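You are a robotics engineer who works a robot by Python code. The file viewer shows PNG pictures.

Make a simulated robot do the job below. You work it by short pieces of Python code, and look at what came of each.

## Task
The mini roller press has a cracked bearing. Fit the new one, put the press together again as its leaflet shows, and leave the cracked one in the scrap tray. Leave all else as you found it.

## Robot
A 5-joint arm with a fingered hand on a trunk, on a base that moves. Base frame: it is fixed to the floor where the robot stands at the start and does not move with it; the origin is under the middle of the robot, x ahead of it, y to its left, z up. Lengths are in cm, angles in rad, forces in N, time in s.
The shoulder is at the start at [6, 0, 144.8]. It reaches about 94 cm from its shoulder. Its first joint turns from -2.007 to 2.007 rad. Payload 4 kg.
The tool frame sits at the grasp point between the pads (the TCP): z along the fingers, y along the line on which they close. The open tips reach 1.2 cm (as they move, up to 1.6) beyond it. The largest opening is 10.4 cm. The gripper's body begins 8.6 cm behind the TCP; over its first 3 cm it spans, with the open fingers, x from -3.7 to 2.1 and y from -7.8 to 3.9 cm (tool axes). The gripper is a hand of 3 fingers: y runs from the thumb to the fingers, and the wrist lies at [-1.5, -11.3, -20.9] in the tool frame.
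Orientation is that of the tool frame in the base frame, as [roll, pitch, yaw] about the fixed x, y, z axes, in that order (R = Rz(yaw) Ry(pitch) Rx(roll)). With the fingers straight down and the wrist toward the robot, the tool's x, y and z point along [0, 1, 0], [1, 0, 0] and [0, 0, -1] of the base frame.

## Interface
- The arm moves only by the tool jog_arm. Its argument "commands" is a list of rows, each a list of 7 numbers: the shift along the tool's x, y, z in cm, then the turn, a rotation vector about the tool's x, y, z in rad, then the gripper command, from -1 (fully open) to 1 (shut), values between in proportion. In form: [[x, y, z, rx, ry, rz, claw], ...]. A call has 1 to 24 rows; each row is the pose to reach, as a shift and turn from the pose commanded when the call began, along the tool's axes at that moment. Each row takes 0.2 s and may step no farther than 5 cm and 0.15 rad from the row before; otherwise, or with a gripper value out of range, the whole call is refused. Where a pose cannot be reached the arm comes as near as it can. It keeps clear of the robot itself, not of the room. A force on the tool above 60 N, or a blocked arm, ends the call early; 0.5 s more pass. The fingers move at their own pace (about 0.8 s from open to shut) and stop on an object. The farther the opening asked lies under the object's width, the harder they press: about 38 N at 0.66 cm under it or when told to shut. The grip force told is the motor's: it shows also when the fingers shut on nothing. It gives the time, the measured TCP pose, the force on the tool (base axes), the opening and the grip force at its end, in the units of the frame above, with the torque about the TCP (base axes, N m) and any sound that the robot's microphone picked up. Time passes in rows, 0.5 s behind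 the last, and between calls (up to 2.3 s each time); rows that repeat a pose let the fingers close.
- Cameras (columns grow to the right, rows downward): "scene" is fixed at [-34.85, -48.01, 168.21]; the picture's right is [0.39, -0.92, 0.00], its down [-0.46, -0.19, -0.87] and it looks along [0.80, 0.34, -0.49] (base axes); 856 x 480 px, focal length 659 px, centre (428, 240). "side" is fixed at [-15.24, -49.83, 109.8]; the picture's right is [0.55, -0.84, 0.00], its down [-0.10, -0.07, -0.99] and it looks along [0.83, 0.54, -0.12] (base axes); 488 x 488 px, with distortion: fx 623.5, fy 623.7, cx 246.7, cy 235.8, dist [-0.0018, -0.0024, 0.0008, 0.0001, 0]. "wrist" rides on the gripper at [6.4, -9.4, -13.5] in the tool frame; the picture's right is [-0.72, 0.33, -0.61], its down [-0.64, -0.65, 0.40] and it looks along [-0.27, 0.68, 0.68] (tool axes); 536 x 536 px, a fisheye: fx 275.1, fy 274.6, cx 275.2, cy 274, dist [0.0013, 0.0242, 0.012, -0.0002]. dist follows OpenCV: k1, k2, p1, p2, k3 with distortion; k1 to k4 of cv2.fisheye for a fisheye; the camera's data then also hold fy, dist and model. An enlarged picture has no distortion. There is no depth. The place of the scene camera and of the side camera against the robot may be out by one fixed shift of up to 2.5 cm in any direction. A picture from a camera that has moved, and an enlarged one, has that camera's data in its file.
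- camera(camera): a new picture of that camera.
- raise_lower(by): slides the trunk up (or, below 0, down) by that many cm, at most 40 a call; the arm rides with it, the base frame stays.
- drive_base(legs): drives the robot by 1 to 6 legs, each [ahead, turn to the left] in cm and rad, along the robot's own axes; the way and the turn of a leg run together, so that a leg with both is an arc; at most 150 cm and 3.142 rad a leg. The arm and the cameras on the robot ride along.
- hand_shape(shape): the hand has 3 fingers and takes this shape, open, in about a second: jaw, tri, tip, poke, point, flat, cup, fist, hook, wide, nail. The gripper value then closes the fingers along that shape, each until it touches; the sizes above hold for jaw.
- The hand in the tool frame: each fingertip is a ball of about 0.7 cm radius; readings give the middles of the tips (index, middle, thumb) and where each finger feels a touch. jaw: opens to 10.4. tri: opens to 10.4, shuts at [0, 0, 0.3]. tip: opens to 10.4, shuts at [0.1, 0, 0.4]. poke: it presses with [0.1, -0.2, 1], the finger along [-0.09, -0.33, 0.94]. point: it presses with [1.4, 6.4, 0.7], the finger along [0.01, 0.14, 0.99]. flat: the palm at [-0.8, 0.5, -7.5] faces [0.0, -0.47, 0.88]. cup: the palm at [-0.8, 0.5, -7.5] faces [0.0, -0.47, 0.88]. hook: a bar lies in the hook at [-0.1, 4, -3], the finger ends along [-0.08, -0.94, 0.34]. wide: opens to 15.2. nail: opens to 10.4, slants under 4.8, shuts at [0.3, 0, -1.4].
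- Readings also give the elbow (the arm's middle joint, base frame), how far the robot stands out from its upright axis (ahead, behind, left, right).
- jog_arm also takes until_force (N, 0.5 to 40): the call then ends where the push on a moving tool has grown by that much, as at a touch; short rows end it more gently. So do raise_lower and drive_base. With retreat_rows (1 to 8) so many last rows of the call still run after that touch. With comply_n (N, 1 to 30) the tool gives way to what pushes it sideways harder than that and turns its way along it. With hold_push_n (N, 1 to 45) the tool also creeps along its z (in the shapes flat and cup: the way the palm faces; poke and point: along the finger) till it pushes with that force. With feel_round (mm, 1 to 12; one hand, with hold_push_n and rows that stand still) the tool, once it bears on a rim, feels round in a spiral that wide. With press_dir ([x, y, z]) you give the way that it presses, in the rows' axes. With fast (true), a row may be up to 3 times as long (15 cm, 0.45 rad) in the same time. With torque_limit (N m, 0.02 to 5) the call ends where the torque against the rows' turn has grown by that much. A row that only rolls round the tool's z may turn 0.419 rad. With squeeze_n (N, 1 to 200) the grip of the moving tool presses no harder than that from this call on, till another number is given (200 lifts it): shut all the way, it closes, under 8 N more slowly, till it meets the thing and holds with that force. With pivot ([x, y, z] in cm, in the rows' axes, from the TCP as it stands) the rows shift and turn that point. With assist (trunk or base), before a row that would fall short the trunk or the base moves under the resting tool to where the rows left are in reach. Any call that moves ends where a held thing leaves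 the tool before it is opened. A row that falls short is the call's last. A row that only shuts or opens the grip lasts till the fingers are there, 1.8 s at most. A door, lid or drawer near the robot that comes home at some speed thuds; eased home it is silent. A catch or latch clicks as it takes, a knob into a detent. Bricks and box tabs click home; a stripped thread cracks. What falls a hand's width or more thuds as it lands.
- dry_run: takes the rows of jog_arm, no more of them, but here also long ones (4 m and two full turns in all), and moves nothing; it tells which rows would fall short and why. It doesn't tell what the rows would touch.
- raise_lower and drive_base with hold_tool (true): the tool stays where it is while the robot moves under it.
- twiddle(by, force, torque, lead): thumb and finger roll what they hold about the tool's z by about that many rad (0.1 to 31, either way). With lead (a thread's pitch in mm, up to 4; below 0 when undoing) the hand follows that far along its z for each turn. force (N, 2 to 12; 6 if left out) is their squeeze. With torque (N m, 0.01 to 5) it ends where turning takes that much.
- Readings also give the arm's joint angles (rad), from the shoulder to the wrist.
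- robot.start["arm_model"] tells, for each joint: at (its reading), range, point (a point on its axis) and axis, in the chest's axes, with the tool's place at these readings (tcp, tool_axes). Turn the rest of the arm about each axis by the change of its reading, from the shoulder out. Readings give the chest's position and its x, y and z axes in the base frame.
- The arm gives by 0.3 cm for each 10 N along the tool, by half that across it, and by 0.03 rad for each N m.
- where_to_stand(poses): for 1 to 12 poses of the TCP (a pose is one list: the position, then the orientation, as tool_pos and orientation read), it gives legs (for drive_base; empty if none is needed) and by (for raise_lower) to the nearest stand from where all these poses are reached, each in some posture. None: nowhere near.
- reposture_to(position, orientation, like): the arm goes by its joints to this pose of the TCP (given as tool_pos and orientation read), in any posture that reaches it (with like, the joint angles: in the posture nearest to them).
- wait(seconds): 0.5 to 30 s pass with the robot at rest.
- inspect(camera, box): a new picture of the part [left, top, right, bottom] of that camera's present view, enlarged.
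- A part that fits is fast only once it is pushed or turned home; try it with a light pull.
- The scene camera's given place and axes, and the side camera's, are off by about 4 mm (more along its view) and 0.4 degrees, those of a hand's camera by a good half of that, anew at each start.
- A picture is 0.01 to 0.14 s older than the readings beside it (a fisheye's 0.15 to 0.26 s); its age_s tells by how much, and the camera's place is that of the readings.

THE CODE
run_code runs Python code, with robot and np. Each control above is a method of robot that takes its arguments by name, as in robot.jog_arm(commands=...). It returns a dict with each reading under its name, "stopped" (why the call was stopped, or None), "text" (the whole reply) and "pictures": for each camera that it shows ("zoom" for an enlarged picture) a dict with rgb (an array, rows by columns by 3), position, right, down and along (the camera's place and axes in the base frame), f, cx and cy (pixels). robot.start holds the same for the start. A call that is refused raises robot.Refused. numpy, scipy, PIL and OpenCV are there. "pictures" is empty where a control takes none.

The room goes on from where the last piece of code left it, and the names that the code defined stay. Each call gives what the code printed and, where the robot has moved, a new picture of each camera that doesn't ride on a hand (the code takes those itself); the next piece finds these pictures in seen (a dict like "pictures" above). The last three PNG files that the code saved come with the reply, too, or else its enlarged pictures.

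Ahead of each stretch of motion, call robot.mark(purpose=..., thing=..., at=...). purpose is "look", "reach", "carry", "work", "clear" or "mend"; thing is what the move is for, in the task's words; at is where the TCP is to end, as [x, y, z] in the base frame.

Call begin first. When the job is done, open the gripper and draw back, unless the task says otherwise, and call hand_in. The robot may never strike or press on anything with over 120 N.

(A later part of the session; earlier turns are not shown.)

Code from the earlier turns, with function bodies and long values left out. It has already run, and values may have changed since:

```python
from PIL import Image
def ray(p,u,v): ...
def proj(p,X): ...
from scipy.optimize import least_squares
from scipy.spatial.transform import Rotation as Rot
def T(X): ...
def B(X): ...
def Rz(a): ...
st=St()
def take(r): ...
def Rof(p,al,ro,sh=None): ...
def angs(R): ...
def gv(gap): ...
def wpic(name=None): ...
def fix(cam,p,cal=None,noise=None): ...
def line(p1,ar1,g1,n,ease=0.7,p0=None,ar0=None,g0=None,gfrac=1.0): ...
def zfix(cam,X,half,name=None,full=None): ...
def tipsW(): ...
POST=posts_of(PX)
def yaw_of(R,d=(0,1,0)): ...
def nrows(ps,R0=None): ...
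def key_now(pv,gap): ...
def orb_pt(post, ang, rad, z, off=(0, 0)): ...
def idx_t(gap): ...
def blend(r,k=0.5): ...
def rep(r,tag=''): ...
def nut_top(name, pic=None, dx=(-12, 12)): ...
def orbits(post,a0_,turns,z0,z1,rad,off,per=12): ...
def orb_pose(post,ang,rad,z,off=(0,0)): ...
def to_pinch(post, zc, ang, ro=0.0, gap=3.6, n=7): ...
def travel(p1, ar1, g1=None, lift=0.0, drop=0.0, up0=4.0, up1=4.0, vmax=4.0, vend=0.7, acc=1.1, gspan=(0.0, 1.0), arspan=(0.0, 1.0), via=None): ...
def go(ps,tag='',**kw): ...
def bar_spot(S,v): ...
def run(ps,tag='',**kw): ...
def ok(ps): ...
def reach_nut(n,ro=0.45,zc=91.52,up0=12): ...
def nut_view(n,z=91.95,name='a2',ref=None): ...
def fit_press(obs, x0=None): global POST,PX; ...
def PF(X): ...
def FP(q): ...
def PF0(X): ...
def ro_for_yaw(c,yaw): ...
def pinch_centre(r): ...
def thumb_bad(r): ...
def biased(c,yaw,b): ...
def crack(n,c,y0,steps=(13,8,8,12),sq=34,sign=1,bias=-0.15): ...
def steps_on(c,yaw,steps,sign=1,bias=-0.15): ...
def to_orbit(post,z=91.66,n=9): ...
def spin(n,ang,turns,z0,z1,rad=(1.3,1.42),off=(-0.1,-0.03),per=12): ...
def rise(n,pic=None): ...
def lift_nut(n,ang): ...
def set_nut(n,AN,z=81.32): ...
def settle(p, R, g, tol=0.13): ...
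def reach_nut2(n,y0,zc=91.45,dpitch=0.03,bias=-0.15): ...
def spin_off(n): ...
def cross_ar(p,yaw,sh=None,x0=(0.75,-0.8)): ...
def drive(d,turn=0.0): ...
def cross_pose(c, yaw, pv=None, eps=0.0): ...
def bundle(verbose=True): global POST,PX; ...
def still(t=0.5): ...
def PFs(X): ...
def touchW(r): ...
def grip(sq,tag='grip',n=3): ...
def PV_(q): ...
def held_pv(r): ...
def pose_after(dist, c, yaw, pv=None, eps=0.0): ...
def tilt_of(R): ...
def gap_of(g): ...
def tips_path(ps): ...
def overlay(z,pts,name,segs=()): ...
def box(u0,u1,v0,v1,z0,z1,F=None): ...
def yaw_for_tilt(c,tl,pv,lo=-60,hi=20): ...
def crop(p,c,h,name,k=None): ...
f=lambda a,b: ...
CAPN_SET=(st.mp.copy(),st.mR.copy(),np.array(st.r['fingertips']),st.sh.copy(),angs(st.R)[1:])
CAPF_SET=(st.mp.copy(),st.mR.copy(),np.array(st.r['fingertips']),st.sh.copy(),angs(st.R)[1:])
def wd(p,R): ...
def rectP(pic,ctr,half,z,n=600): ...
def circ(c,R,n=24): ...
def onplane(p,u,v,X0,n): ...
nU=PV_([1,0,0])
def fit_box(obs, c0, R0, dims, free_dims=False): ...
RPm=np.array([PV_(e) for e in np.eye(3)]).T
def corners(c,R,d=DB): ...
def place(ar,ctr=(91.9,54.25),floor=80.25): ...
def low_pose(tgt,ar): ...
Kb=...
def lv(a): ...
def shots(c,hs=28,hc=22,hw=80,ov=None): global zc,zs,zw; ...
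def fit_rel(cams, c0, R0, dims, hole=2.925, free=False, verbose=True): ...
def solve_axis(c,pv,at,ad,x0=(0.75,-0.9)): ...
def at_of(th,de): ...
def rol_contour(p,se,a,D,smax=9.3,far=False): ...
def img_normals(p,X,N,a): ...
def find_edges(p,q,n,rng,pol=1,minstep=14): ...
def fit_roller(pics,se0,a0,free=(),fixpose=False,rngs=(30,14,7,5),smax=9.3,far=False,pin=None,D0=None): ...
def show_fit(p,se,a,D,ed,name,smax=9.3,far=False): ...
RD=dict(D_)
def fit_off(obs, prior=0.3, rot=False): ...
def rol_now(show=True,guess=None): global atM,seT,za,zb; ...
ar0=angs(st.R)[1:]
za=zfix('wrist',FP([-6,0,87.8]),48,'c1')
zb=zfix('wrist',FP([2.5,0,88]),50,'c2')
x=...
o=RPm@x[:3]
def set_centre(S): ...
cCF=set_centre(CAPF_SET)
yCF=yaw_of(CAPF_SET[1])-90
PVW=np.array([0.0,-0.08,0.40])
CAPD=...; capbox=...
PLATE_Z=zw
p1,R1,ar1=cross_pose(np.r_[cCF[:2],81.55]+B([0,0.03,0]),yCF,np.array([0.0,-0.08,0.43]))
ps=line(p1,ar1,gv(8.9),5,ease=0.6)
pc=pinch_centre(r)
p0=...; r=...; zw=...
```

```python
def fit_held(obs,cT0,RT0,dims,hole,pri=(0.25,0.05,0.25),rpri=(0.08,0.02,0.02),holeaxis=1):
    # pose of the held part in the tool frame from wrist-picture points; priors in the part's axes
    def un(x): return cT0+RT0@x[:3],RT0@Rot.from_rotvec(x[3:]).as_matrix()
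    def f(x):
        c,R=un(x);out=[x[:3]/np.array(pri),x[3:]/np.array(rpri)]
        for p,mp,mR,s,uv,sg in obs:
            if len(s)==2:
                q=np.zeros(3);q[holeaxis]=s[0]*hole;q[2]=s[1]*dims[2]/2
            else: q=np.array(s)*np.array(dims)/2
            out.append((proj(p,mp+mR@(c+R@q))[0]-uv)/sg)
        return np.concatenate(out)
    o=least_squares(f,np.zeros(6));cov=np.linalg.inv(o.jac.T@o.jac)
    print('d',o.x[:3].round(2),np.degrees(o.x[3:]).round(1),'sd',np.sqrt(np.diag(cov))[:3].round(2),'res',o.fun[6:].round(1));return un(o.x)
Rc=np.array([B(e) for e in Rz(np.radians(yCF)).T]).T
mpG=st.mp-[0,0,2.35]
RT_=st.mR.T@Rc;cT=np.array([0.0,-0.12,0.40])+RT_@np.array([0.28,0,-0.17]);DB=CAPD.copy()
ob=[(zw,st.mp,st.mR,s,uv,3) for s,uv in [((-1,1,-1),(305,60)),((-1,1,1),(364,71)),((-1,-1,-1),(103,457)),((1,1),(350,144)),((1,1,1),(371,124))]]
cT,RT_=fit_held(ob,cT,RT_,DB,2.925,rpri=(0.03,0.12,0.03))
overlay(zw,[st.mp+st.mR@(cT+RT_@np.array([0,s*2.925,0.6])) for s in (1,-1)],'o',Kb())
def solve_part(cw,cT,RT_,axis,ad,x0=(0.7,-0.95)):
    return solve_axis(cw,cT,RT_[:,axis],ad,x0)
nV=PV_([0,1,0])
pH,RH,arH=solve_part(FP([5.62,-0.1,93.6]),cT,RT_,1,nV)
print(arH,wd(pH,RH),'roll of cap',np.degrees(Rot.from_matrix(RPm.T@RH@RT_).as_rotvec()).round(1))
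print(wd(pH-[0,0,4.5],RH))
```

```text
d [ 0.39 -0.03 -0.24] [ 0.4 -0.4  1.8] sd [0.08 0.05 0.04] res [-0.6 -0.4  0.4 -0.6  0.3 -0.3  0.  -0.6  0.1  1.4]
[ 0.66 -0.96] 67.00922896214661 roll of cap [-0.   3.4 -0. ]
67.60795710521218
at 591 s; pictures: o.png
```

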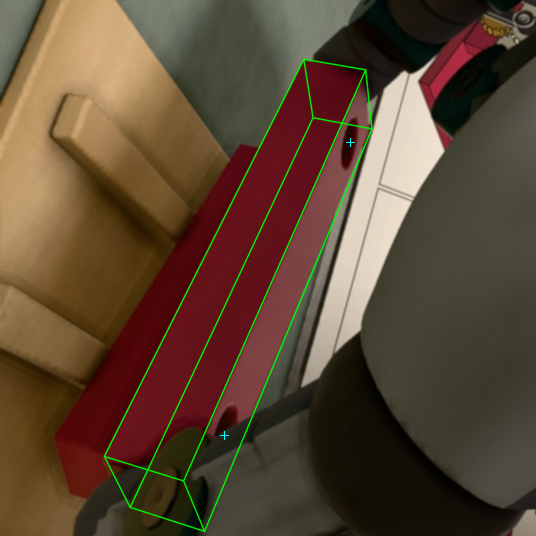

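```python
def fit_level(p,pts,c0,yaw0,dims,hole,free=(),holeaxis=1):
    def un(x):
        d=np.array(dims,float)
        for i,k in enumerate(free): d[k]+=x[4+i]
        return c0+x[:3],np.array([B(e) for e in Rz(np.radians(yaw0)+x[3]).T]).T,d
    def f(x):
        c,R,d=un(x);out=[]
        for s,uv in pts:
            if len(s)==2: q=np.zeros(3);q[holeaxis]=s[0]*hole;q[2]=s[1]*d[2]/2
            else: q=np.array(s)*d/2
            out.append(proj(p,c+R@q)[0]-uv)
        return np.concatenate(out)
    o=least_squares(f,np.zeros(4+len(free)));c,R,d=un(o.x);cov=np.linalg.inv(o.jac.T@o.jac)
    print(T(c).round(2),'yaw',round(yaw0+np.degrees(o.x[3]),2),d.round(2),'sd',np.sqrt(np.diag(cov)).round(3),'res',o.fun.round(1));return c,R,d
ptsF=[((-1,1,-1),(313,64)),((-1,1,1),(357,70)),((1,1,1),(366,117)),((-1,-1,-1),(122,345)),((-1,-1,1),(176,358)),((1,-1,1),(202,402)),((1,1),(343,124)),((-1,1),(219,331))]
c_,R_,d_=fit_level(PLATE_Z,ptsF,np.r_[cCF[:2],81.42],yCF,CAPD,2.925,free=(0,2))
c_,R_,d_=fit_level(PLATE_Z,ptsF,np.r_[cCF[:2],81.42],yCF,CAPD,2.925,free=(0,1,2))
mpG=B([68.04,8.58,81.96]);print('in hand by chain',st.mR.T@(c_-mpG),'by fit',cT, np.degrees(Rot.from_matrix(RT_.T@st.mR.T@R_).as_rotvec()))
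z1=zfix('wrist',st.mp+st.mR@(cT+RT_@np.array([0,3.2,0])),20,'c1');z2=zfix('wrist',st.mp+st.mR@(cT+RT_@np.array([0,-3.0,0])),25,'c2')
```

```text
[68.45  8.48 81.45] yaw -21.65 [1.57 8.04 1.17] sd [0.05 0.01 0.03 0.   0.03 0.02] res [ 0.3 -0.8 -0.7  0.5 -0.2 -0.3  0.5 -2.   0.7  1.3 -1.1  0.7  0.2  0.2  0.3  0.3]
[68.44  8.48 81.45] yaw -21.65 [1.57 8.04 1.17] sd [0.1  0.02 0.06 0.   0.03 0.05 0.02] res [ 0.3 -0.8 -0.7  0.5 -0.2 -0.3  0.5 -2.   0.7  1.3 -1.1  0.6  0.2  0.2  0.3  0.3]
in hand by chain [0.06 0.05 0.66] by fit [-0.19 -0.15  1.16] [-0.38  0.4  -2.04]
at 591 s; pictures: c1.png, c2.png
```

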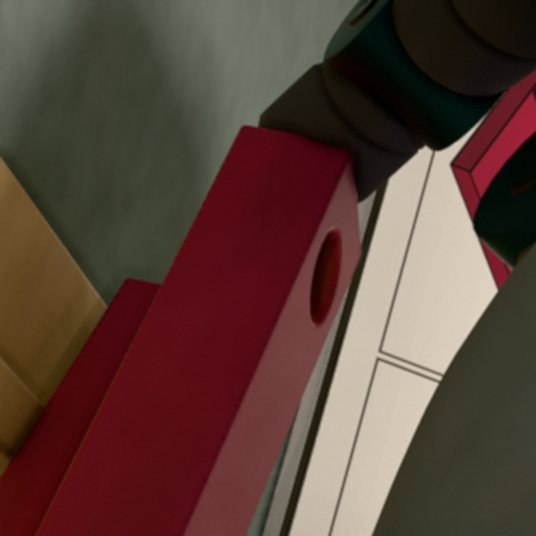

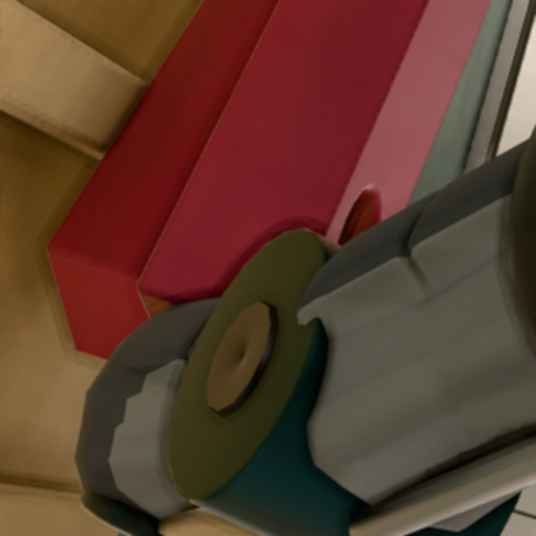

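```python
def fit_held2(pts,lines,cT0,RT0,dims,hole,pri=(0.4,0.06,0.4),rpri=(0.03,0.15,0.03),holeaxis=1,mp=None,mR=None):
    mp=st.mp if mp is None else mp;mR=st.mR if mR is None else mR;dims=np.array(dims)
    def un(x): return cT0+RT0@x[:3],RT0@Rot.from_rotvec(x[3:]).as_matrix()
    def loc(s):
        if len(s)==2: q=np.zeros(3);q[holeaxis]=s[0]*hole;q[2]=s[1]*dims[2]/2;return q
        return np.array(s)*dims/2
    def f(x):
        c,R=un(x);out=[x[:3]/np.array(pri),x[3:]/np.array(rpri)]
        Wd=lambda s:mp+mR@(c+R@loc(s))
        for p,s,uv,sg in pts: out.append((proj(p,Wd(s))[0]-uv)/sg)
        for p,s1,s2,uv,sg in lines:
            o,d=ray(p,*uv);A_,B_=Wd(s1),Wd(s2);n=np.cross(A_-o,B_-o);n/=np.linalg.norm(n);out.append([n@d*p['f']/sg])
        return np.concatenate(out)
    o=least_squares(f,np.zeros(6));cov=np.linalg.inv(o.jac.T@o.jac)
    print('d',o.x[:3].round(2),np.degrees(o.x[3:]).round(1),'sd',np.sqrt(np.diag(cov))[:3].round(2),np.degrees(np.sqrt(np.diag(cov))[3:]).round(1),'res',o.fun[6:].round(1));return un(o.x)
CAPD=np.array([1.57,8.04,1.17]);DB=CAPD.copy()
c0=np.array([0.06,-0.12,0.66]);R0_=st.mR.T@R_
pts=[(z1,(-1,1,-1),(243,126),2),(z1,(-1,1,1),(351,152),3),(z1,(1,1,1),(360,246),3),(z1,(1,1),(326,277),2),(z2,(-1,-1,-1),(138,287),2)]
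lines=[(z2,(-1,1,-1),(-1,-1,-1),(277,0),1.5),(z2,(-1,1,1),(-1,-1,1),(428,0),1.5),(z2,(-1,1,1),(-1,-1,1),(327,230),1.5),(z2,(1,1,1),(1,-1,1),(492,0),1.5),(z2,(1,1,1),(1,-1,1),(411,203),1.5)]
cT,RT_=fit_held2(pts,lines,c0,R0_,CAPD,2.925)
print(cT)
overlay(zw,[st.mp+st.mR@(cT+RT_@np.array([0,s*2.925,0.585])) for s in (1,-1)],'o',Kb())
overlay(z2,[st.mp+st.mR@(cT+RT_@np.array([0,s*2.925,0.585])) for s in (1,-1)]+[st.mp+st.mR@(cT+RT_@np.array([0.5*np.cos(t),-2.925+0.5*np.sin(t),0.585])) for t in np.linspace(0,6.28,9)],'o2',Kb())
```

```text
d [ 0.39 -0.14 -0.13] [-0.1 -0.2  1.2] sd [0.07 0.04 0.03] [0.2 0.5 0.4] res [-0.4 -0.   0.4 -2.5  0.8  1.9 -0.8 -0.1  0.7 -0.2  3.2 -0.9 -0.9  0.1 -1.5]
[-0.13 -0.27  1.02]
at 591 s; pictures: o.png, o2.png
```

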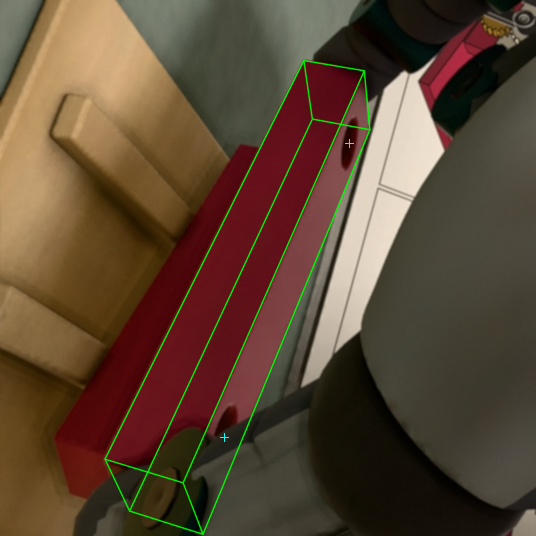

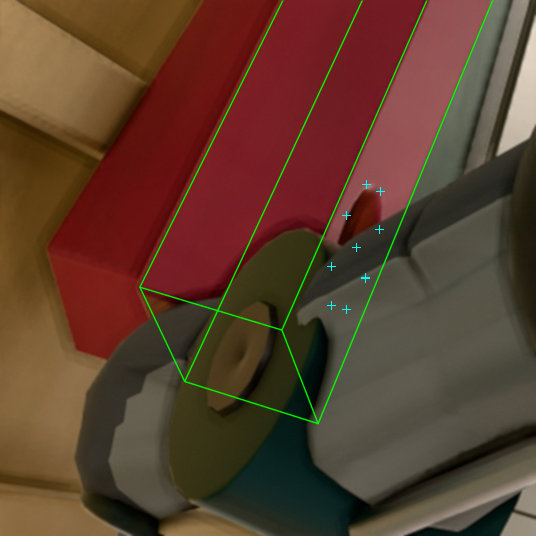

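```python
OFFW=np.array([-0.03,-0.18,-0.08])
pH,RH,arH=solve_part(FP(np.array([5.62,0,92.02+0.585+0.9])+OFFW),cT,RT_,1,nV)
print(arH,wd(pH,RH),np.degrees(Rot.from_matrix(RPm.T@RH@RT_).as_rotvec()).round(1))
ps=travel(pH,arH,1.0,lift=0.0,drop=1.0,up0=16.0,up1=3.5,vmax=4.0,vend=0.5,acc=0.8)
print([PF(p+R@cT).round(1).tolist() for p,R,g in ps])
if ok(ps):
    r=go(ps,'carry')
    r=still();print(r['fingertips'],T(r['mean force']))
    def holes(h=2.925,ax=1):
        out=[]
        for s in (1,-1):
            q=np.zeros(3);q[ax]=s*h;q[2]=-DB[2]/2;out.append(PF(st.mp+st.mR@(cT+RT_@q)).round(2).tolist())
        return out
    print(holes())
    zw=zfix('wrist',FP([3,0,91.5]),100,'w2');overlay(zw,list(POST.values()),'w2',Kb())
    z1=zfix('wrist',FP([5.62,2.9,92.4]),20,'c1');z2=zfix('wrist',FP([5.62,-2.9,92.4]),25,'c2')
    overlay(z1,list(POST.values()),'c1',Kb());overlay(z2,list(POST.values()),'c2',Kb())
```

```text
[ 0.63 -0.98] 66.66486737094968 [-0.   1.8 -0. ]
[[0.4, -40.9, 84.6], [0.5, -40.6, 86.2], [0.6, -39.5, 88.5], [0.9, -37.3, 90.8], [1.3, -34.0, 92.9], [1.8, -30.3, 94.4], [2.3, -26.4, 95.4], [2.8, -22.5, 96.1], [3.3, -18.5, 96.5], [3.8, -14.6, 96.8], [4.3, -10.6, 96.7], [4.8, -6.8, 96.5], [5.1, -3.7, 96.1], [5.4, -1.5, 95.5], [5.6, -0.2, 94.7], [5.6, -0.2, 93.9], [5.6, -0.2, 93.4]]
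carry t 594.8 | T [70.79 49.51 93.82] err [ 0.25  0.02 -0.28] [-6.  7. -5.] | F [ 0.5 -0.1 -0.5] M [ 0.02  0.02 -0.01] gap 7.62 ff 9.0 touch [[-0.06, 3.97, 0.39], None, [-0.02, -4.06, 0.31]]
[[0.04, 4.43, 0.45], [-0.87, -0.26, -5.9], [0.01, -4.63, 0.29]] [-0.04  0.21 -0.37]
[[5.8, 2.73, 92.58], [5.79, -3.12, 92.6]]
at 595 s; pictures: scene, side, w2.png, c1.png, c2.png
```

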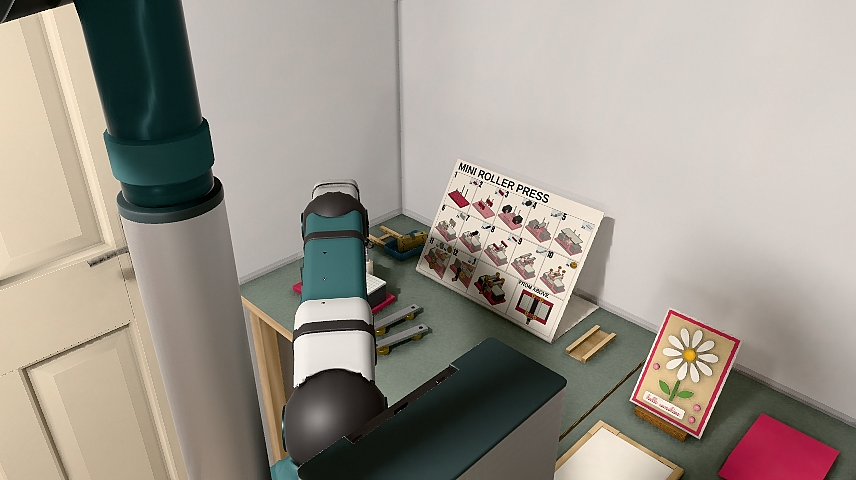

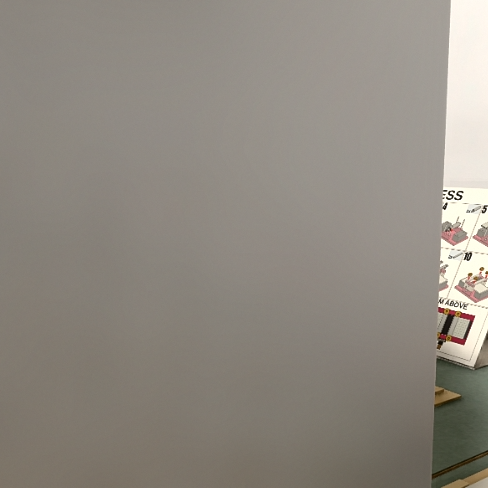

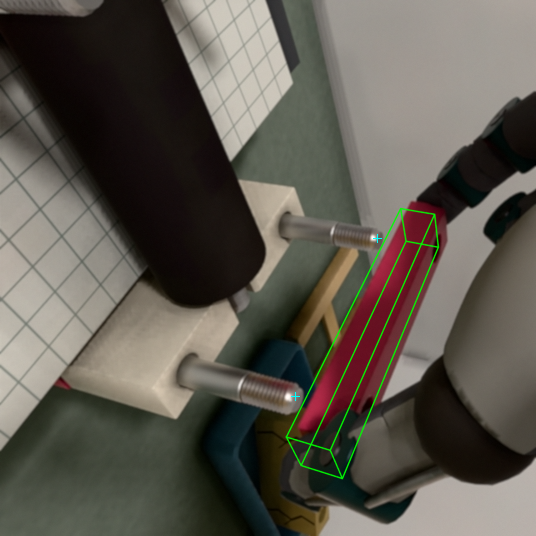

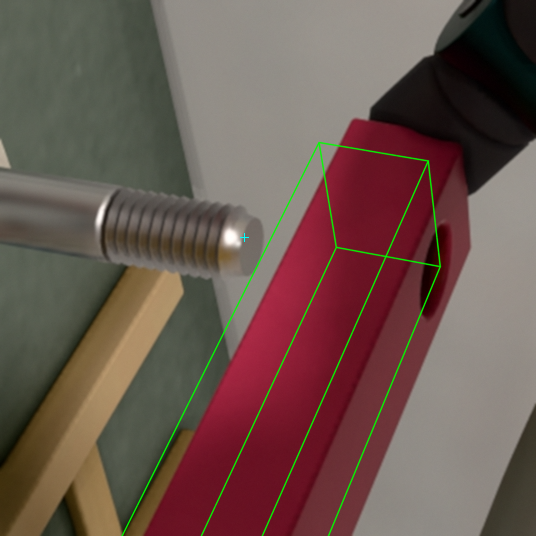

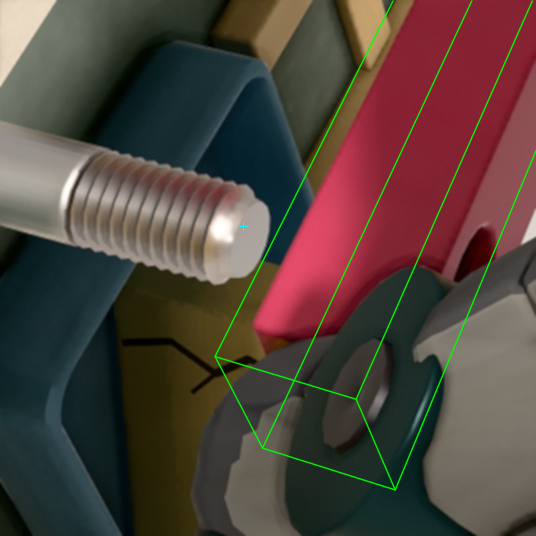

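```python
def camA(p): return np.array([p['right'],p['down'],p['along']],float).T
p=wpic();print(st.mR.T@(np.array(p['position'])-st.mp),(st.mR.T@camA(p)).round(3).T,p.get('age_s'))
print(pts[0][0]['position'],T(pts[0][0]['position']))
# the same corners in the camera's own frame, then and now
def cdir(p,uv): o,d=ray(p,*uv);return (camA(p).T@d)
pf=fix('wrist',p)
for (pa,uva),(pb,uvb) in [((pts[0][0],(243,126)),(z1,(354,119))),((pts[4][0],(138,287)),(z2,(254,326)))]:
    oa,da=ray(pa,*uva);ob_,db=ray(pb,*uvb)
    print(proj(pf,ob_+db*15), camA(pf).T@db)
    print('then',np.array(pa['along']),da)
print(st.r['text'])
```

```text
[  6.22  -9.5  -13.69] [[-0.72  0.32 -0.61]
 [-0.64 -0.65  0.41]
 [-0.27  0.68  0.68]] 0.214
[ 49.75 -14.81  89.41] [51.7   4.63 89.41]
[[270.61 276.83]] [-0.02  0.01  1.  ]
then [ 0.95  0.05 -0.3 ] [ 0.95  0.03 -0.31]
[[223.5  371.22]] [-0.18  0.34  0.92]
then [ 0.95  0.05 -0.3 ] [ 0.86 -0.33 -0.39]
clock: 595.3
tool_pos: [84.06, 19.82, 93.85]
orientation: [3.139, 0.733, 2.805]
contact_force: [0.4, 0.0, -0.8]
mean force: [0.04, 0.21, -0.37]
wrist_torque: [0.0, 0.01, -0.01]
finger_gap: 7.62
finger_force: 9.0
shape: tip
fingertips: [[0.04, 4.43, 0.45], [-0.87, -0.26, -5.9], [0.01, -4.63, 0.29]]
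touch: [[0.01, 3.81, 0.42], -, [-0.01, -4.11, 0.26]]
joint angles: [0.679, 1.276, 0.0, 0.794, 0.0, 0.134, -0.979]
elbow: [39.16, -2.65, 124.3]
trunk travel left (down, up): [-69.2, 29.8]
robot x, y, heading: [7.77, -24.85, 1.187]
stands out: [75.3, 28.6, 32.6, 55.8]
chest position: [7.95, -24.76, 117.98]
chest axes: [[0.3727, 0.928, -0.0001], [-0.928, 0.3727, 0.0001], [0.0001, 0.0, 1.0]]
at 595 s; pictures: none, as the robot has not moved
```

```python
z3=zfix('wrist',POST['NR'],30,'c1');z4=zfix('wrist',POST['NL'],25,'c2')
print(proj(z3,POST['NR']),proj(z4,POST['NL']))
```

```text
[[317.35 253.2 ]] [[298.42 249.15]]
at 595 s; pictures: c1.png, c2.png
```

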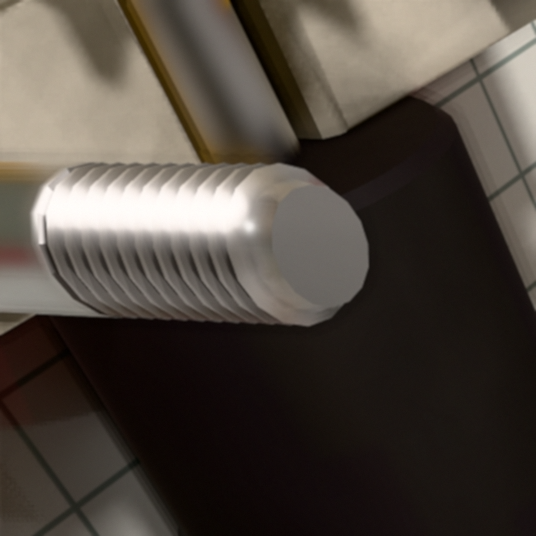

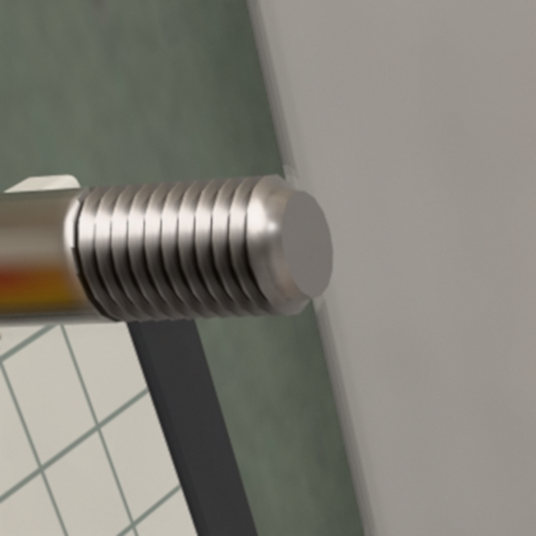

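```python
def posts_seen(obs):
    x=fit_off([(p,POST[n],uv,1.5) for p,n,uv in obs],rot=True)
    Rr=Rot.from_rotvec(RPm@x[3:6]).as_matrix();c=FP([0,0,89])
    return {n:c+Rr@(POST[n]-c)+RPm@x[:3] for n in POST},Rr
PS,Rr=posts_seen([(z1,'FL',(252,246)),(z2,'FR',(254,238)),(z3,'NR',(321,247)),(z4,'NL',(307,245))])
pts=[(z1,(-1,1,-1),(354,119),2),(z1,(-1,1,1),(462,145),3),(z1,(1,1,1),(471,244),3),(z1,(1,1),(436,272),2),(z2,(-1,-1,-1),(254,326),2)]
lines=[(z2,(-1,1,-1),(-1,-1,-1),(413,0),1.5),(z1,(-1,1,-1),(-1,-1,-1),(145,535),1.5),(z2,(-1,1,1),(-1,-1,1),(536,62),2),(z2,(-1,1,1),(-1,-1,1),(443,268),2),(z1,(1,1,1),(1,-1,1),(351,535),1.5),(z1,(-1,1,1),(-1,-1,1),(291,535),2)]
cT,RT_=fit_held2(pts,lines,cT,RT_,CAPD,2.925,pri=(0.4,0.4,0.4),rpri=(0.02,0.05,0.02))
print(holes(),PFs([PS['FL'],PS['FR']]))
def miss(names,h=2.925,ax=1):
    H=np.array(holes(h,ax));P=np.array([PF(PS[n]) for n in names]);d=P-H;print('post minus hole',d.round(2).tolist());return d
d=miss(['FL','FR'])
print(np.degrees(Rot.from_matrix(RPm.T@Rr.T@st.mR@RT_).as_rotvec()).round(1))
```

```text
off [-0.04 -0.09  0.13] [-0.2 -0.3 -0.3] sd [0.01 0.02 0.01] res [ 0.7 -0.9 -0.7  0.6  0.3 -0.  -0.3  0.1 -0.1 -0.3  0.4 -0.3 -0.4 -0.5]
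d [-0.26  0.17  0.31] [ 0.2  1.7 -0.5] sd [0.08 0.05 0.03] [0.3 0.6 0.5] res [-0.1 -0.1  0.8 -1.7 -0.3  1.1 -0.8  0.  -0.5 -0.1  1.9  0.2 -1.2 -0.1 -0.1 -0.2]
[[5.57, 2.9, 92.9], [5.5, -2.95, 92.91]] [[5.59, 2.82, 92.17], [5.56, -3.03, 92.18]]
post minus hole [[0.02, -0.08, -0.73], [0.06, -0.08, -0.73]]
[ 0.1  4.  -0.3]
at 595 s; pictures: none, as the robot has not moved
```

```python
robot.mark(purpose='work',thing='far red cap',at=[float(x) for x in st.p-[0,0,4.3]])
def descend(dxy,hs,uf,tag='insert'):
    p0=st.p.copy();R0=st.R.copy();mp1=st.mp.copy()
    ps=[(p0+[0,0,-h]+PV_([dxy[0],dxy[1],0])*min(1,(i+1)/1.0),R0,st.g) for i,h in enumerate(hs)]
    r=run(ps,tag,until_force=uf);s=r['stopped']
    r=still();print('moved',((st.mp-mp1)@RPm).round(2),r['fingertips'],'F',(np.array(r['mean force'])@RPm).round(1),'M',(np.array(r['wrist_torque'])@RPm).round(2));return s
s=descend(d.mean(0),(0.25,0.5,0.7,0.9,1.1,1.35,1.7,2.2,2.7,3.2,3.6,3.9,4.1,4.25,4.4,4.55),2.2)
zw=zfix('wrist',FP([4.5,0,89.5]),70,'w2')
```

```text
insert t 597.0 | T [70.71 49.34 93.03] err [0. 0. 0.] [0. 0. 0.] | F [0.5 0.2 1.7] M [-0.01 -0.01 -0.02] gap 7.66 ff 9.1 touch [[0.07, 3.88, 0.41], None, [0.1, -4.19, 0.2]]
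    stopped in row 6: the force on the tool changed by as much as was asked; the commanded pose now lies on the row's line, as far along as the tool got
moved [-0.08 -0.15 -0.82] [[0.0, 4.36, 0.42], [-0.87, -0.26, -5.9], [0.01, -4.63, 0.29]] F [-0.4 -0.   1.5] M [-0.03  0.    0.01]
at 598 s; pictures: scene, side, w2.png
```

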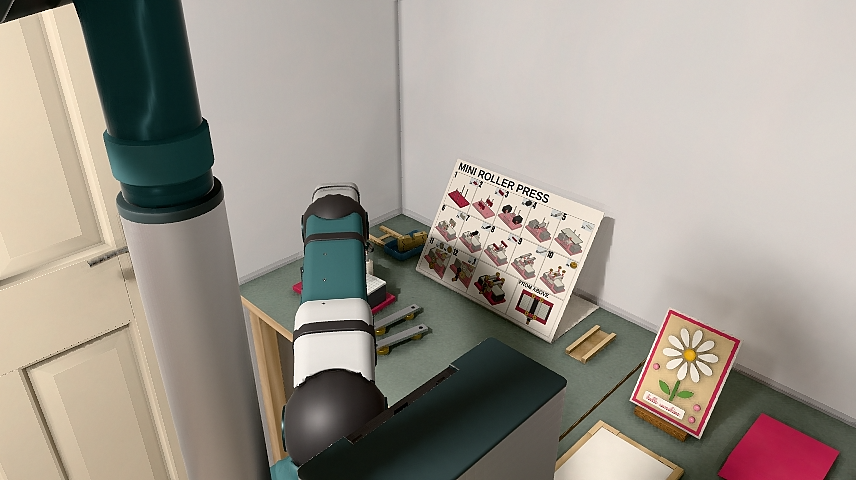

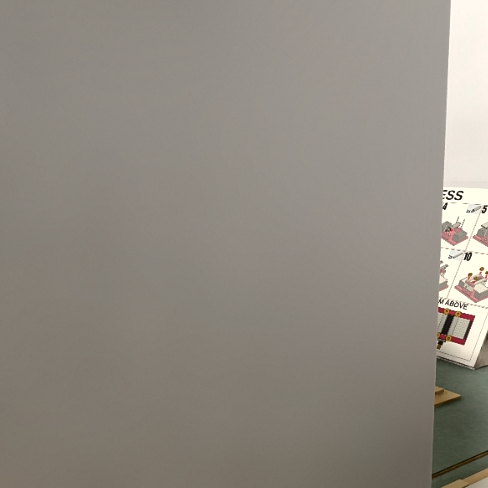

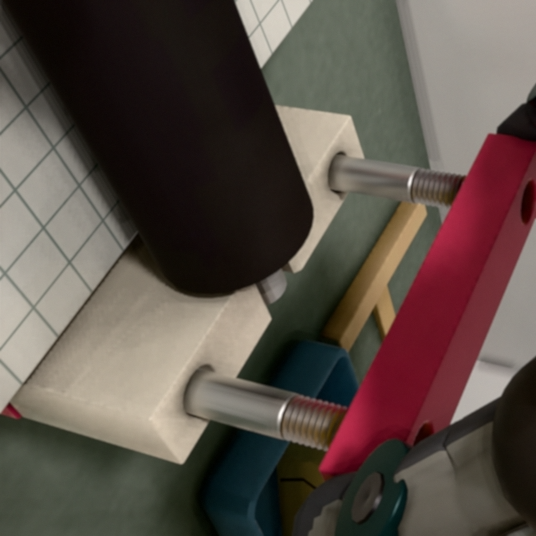

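```python
z1=zfix('wrist',FP([5.62,2.9,92.0]),20,'c1');z2=zfix('wrist',FP([5.62,-2.9,92.0]),25,'c2')
z3=zfix('wrist',POST['NR'],30);z4=zfix('wrist',POST['NL'],25)
Image.fromarray(np.hstack([z3['rgb'],z4['rgb']])).save('c3.png')
```

```text
at 598 s; pictures: c1.png, c2.png, c3.png
```

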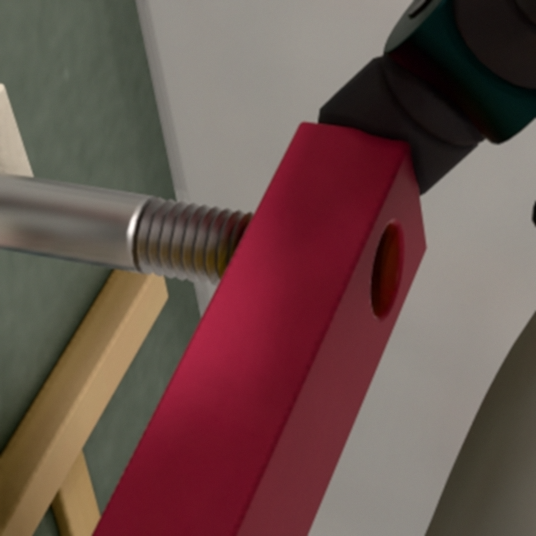

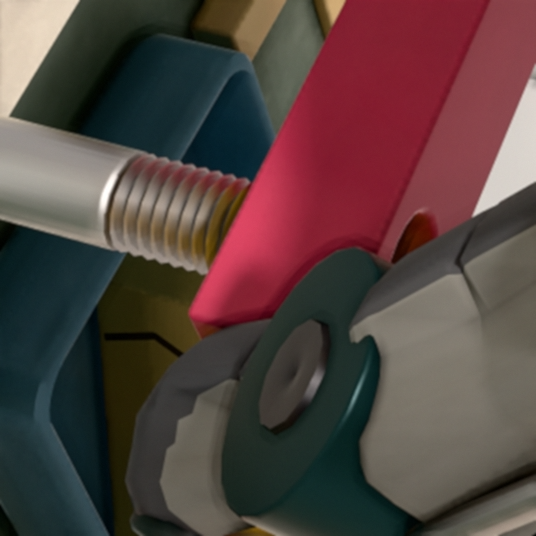

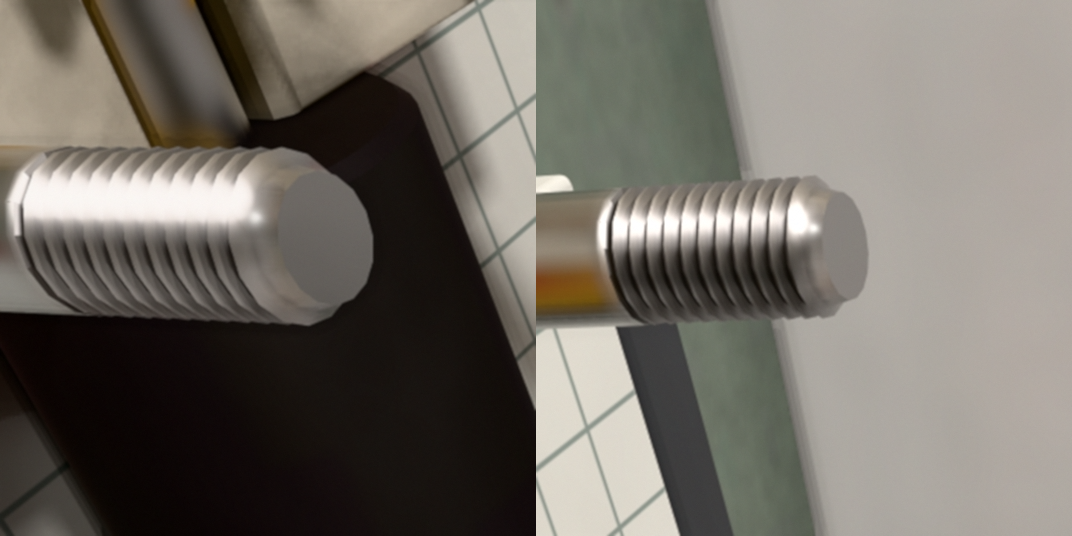

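```python
PS,Rr=posts_seen([(z1,'FL',(283,253)),(z2,'FR',(294,240)),(z3,'NR',(324,239)),(z4,'NL',(309,246))])
pts=[(z1,(-1,1,-1),(301,122),2),(z1,(-1,1,1),(408,142),3),(z1,(1,1,1),(426,247),3),(z1,(1,1),(387,270),2),(z2,(-1,-1,-1),(189,316),2)]
lines=[(z2,(-1,1,-1),(-1,-1,-1),(347,0),1.5),(z1,(-1,1,-1),(-1,-1,-1),(94,535),1.5),(z2,(-1,1,1),(-1,-1,1),(492,0),2),(z2,(-1,1,1),(-1,-1,1),(377,252),2),(z1,(1,1,1),(1,-1,1),(310,535),1.5),(z1,(-1,1,1),(-1,-1,1),(238,535),2),(z2,(1,1,1),(1,-1,1),(536,62),1.5),(z2,(1,1,1),(1,-1,1),(471,216),1.5)]
cT,RT_=fit_held2(pts,lines,cT,RT_,CAPD,2.925,pri=(0.4,0.4,0.4),rpri=(0.02,0.15,0.02))
print(holes(),PFs([PS['FL'],PS['FR']]));d=miss(['FL','FR'])
print(np.degrees(Rot.from_matrix(RPm.T@Rr.T@st.mR@RT_).as_rotvec()).round(1))
print('ray',(FP([5.62,0,92])-np.array(z1['position']))@RPm)
```

```text
off [-0.03 -0.03  0.08] [-0.  -0.  -0.3] sd [0.01 0.02 0.01] res [ 1.4  0.  -1.2  0.2  0.8  0.2 -0.9 -0.4 -0.1 -0.1  0.3 -0.  -0.  -0.5]
d [-0.01  0.03 -0.05] [ 0.1 -3.4 -0.3] sd [0.08 0.05 0.03] [0.2 0.5 0.5] res [ 0.3  0.1  1.3 -1.3  0.1  0.3 -0.4  0.8 -0.1 -0.   0.6  0.1 -0.9  0.5 -1.3 -0.8  0.1  0.9]
[[5.52, 2.78, 92.04], [5.43, -3.07, 92.04]] [[5.6, 2.86, 92.1], [5.57, -2.98, 92.1]]
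post minus hole [[0.08, 0.08, 0.06], [0.14, 0.09, 0.06]]
[ 0.   0.4 -0.6]
ray [14.47  9.37 -6.86]
at 598 s; pictures: none, as the robot has not moved
```

```python
p0=st.p.copy();R0=st.R.copy();mp1=st.mp.copy()
r=run([(p0+PV_([0.08,0.06,0.04]),R0,1.0),(p0+PV_([0.16,0.12,0.02]),R0,1.0),(p0+PV_([0.16,0.12,-0.08]),R0,1.0)],'slide')
print(((st.mp-mp1)@RPm).round(2))
s=descend((0,0),(0.15,0.3,0.5,0.8,1.2,1.7,2.2,2.7,3.05,3.3,3.45,3.6,3.75),2.2)
zw=zfix('wrist',FP([4.5,0,89.5]),70,'w2')
```

```text
slide t 598.4 | T [70.91 49.39 92.93] err [ 0.05 -0.08 -0.02] [-0.  0. -2.] | F [0.8 0.1 0.2] M [0.03 0.   0.02] gap 7.67 ff 9.3 touch [[0.03, 3.91, 0.42], None, [0.02, -4.14, 0.16]]
[ 0.21  0.04 -0.1 ]
insert t 600.4 | T [70.92 49.56 91.61] err [0. 0. 0.] [0. 0. 0.] | F [ 0.2 -0.6 -0.4] M [ 0.01 -0.02 -0.01] gap 7.67 ff 9.1 touch [[-0.02, 3.92, 0.45], None, [0.03, -4.02, 0.17]]
    stopped in row 7: the force on the tool changed by as much as was asked; the commanded pose now lies on the row's line, as far along as the tool got
moved [ 0.02  0.16 -1.31] [[0.0, 4.36, 0.42], [-0.87, -0.26, -5.9], [0.01, -4.63, 0.29]] F [-0.5  0.2 -0.4] M [ 0.02 -0.   -0.01]
at 601 s; pictures: scene, side, w2.png
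```

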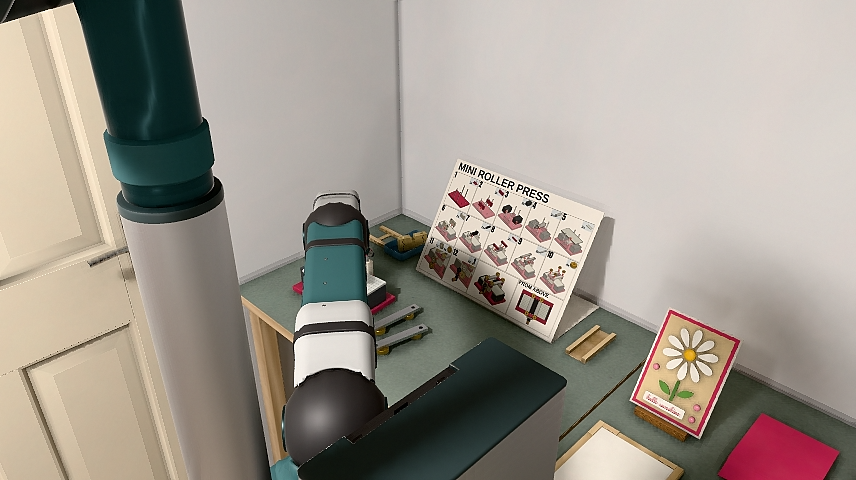

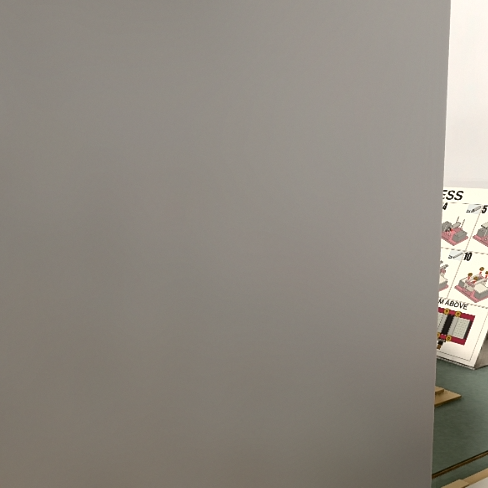

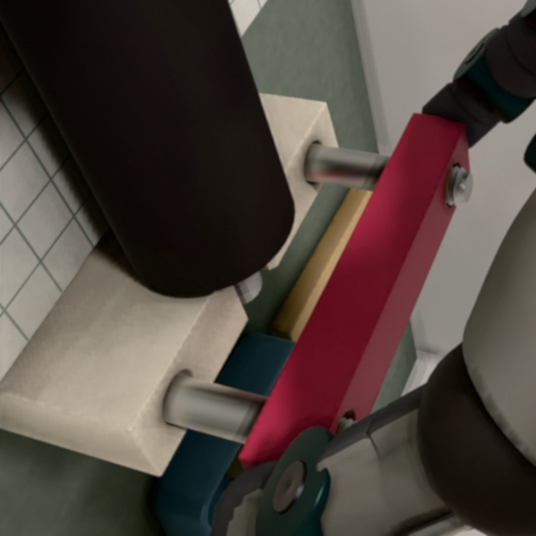

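```python
s=descend((0.02,-0.03),(0.35,0.8,1.2,1.55,1.8,2.0,2.15,2.3,2.45),3.0)
zw=zfix('wrist',FP([4.5,0,89.0]),70,'w2')
```

```text
insert t 603.2 | T [70.91 49.45 89.52] err [0. 0. 0.] [0. 0. 0.] | F [-0.7  0.6  1.3] M [-0.    0.01  0.01] gap 7.67 ff 8.5 touch [[-0.08, 3.88, 0.39], None, [0.0, -4.1, 0.17]]
    stopped in row 9: the force on the tool changed by as much as was asked; the commanded pose now lies on the row's line, as far along as the tool got
moved [-0.02 -0.1  -2.1 ] [[0.0, 4.36, 0.42], [-0.87, -0.26, -5.9], [0.01, -4.63, 0.29]] F [-0.7  0.5  1.3] M [ 0.02  0.03 -0.02]
at 604 s; pictures: scene, side, w2.png
```

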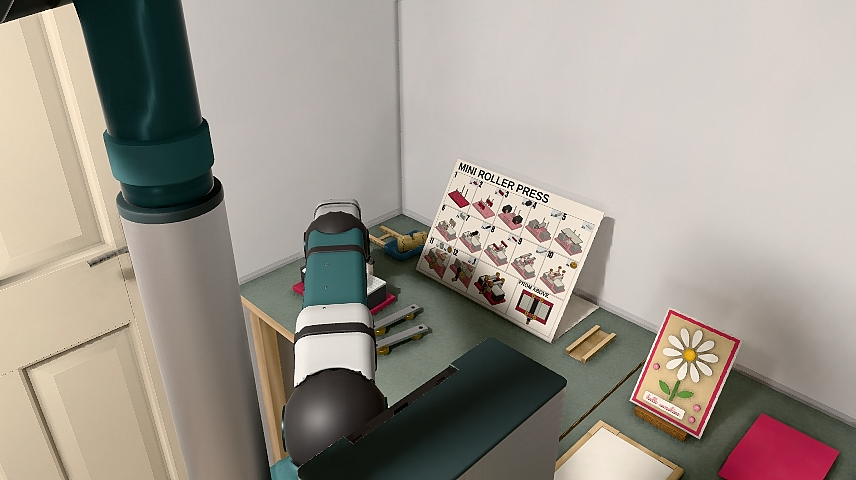

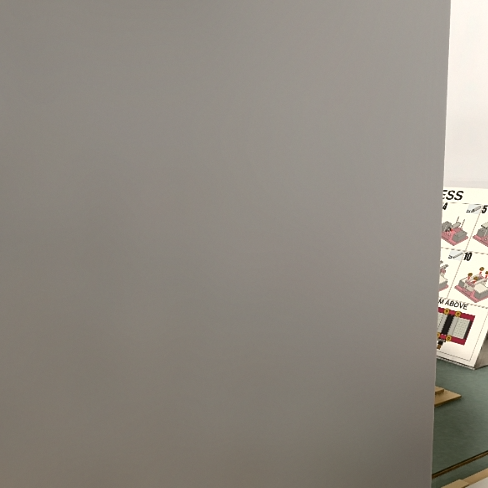

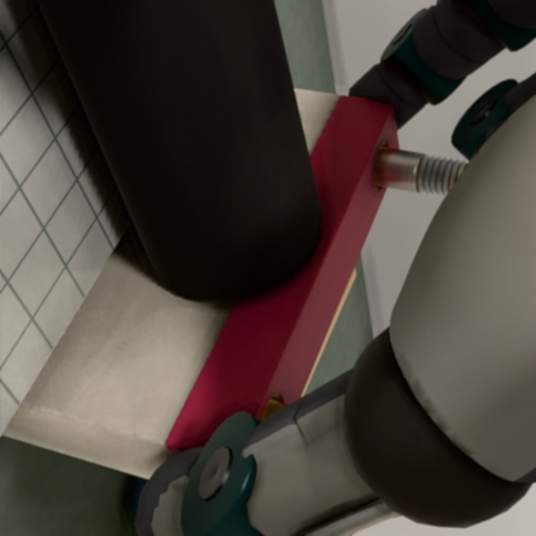

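```python
robot.mark(purpose='clear',thing='far red cap',at=[float(x) for x in st.p+[0,0,4]])
r=run([(st.p.copy()+[0,0,0.03],st.R.copy(),gv(9.3))],'open')
cCN=set_centre(CAPN_SET);yCN=yaw_of(CAPN_SET[1])-90;print(T(cCN),yCN)
c_,R_,d_=fit_level(PLATE_Z,[((-1,1,1),(397,150)),((1,1,1),(400,191)),((-1,-1,1),(257,378)),((1,-1,1),(265,425)),((1,1),(384,196)),((-1,1),(284,364))],np.r_[cCN[:2],81.45],yCN,CAPD,2.925)
p1,R1,ar1=cross_pose(cCN+[0,0,3.2],yCN,PVW)
robot.mark(purpose='reach',thing='near red cap',at=[float(x) for x in p1-[0,0,3.2]])
ps=travel(p1,ar1,gv(9.3),lift=4.2,drop=0.5,up0=3.0,up1=10.0,vmax=4.4,vend=0.8,acc=1.1)
for x in tips_path(ps)[:9]: print(x)
if ok(ps):
    r=go(ps,'to cap')
    r=still();print(T(tipsW()).round(2))
    zw=zfix('wrist',cCN,62,'w2');overlay(zw,[],'o',capbox(cCN,yCN,82.03))
```

```text
open t 605.0 | T [70.92 49.46 89.47] err [ 0.01  0.   -0.08] [0. 0. 0.] | F [-0.5 -1.3 -0.8] M [ 0.05  0.01 -0.02] gap 9.56 ff 0.0 touch None
[72.33  8.14 81.48] -29.436246775143267
[72.28  8.29 81.44] yaw -29.09 [1.57 8.04 1.17] sd [0.09 0.03 0.04 0.01] res [ 0.   0.5  1.   0.6 -2.7  2.1  1.3 -1.3  0.4 -0.1  0.5 -1.6]
[[5.5, 5.4, 90.1], [5.3, -5.4, 90.0]]
[[5.5, 5.4, 90.8], [5.3, -5.4, 90.8]]
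[[5.5, 5.4, 91.6], [5.3, -5.4, 91.6]]
[[5.5, 5.4, 92.8], [5.3, -5.4, 92.8]]
[[5.5, 4.2, 94.2], [5.2, -6.5, 94.2]]
[[5.6, 1.0, 94.7], [5.0, -9.8, 94.7]]
[[5.7, -3.3, 94.9], [4.6, -14.0, 94.9]]
[[5.8, -7.6, 94.8], [4.2, -18.3, 94.8]]
[[6.0, -12.0, 94.5], [3.8, -22.6, 94.5]]
to cap t 609.5 | T [72.3   8.4  85.01] err [0.13 0.08 0.  ] [-2. -0. -1.] | F [-1.1 -1.4  0.5] M [ 0.03 -0.02  0.02] gap 9.53 ff 0.1 touch None
[[75.06 13.02 84.64]
 [70.45  9.02 89.47]
 [69.78  3.63 84.8 ]]
at 610 s; pictures: scene, side, w2.png, o.png
```

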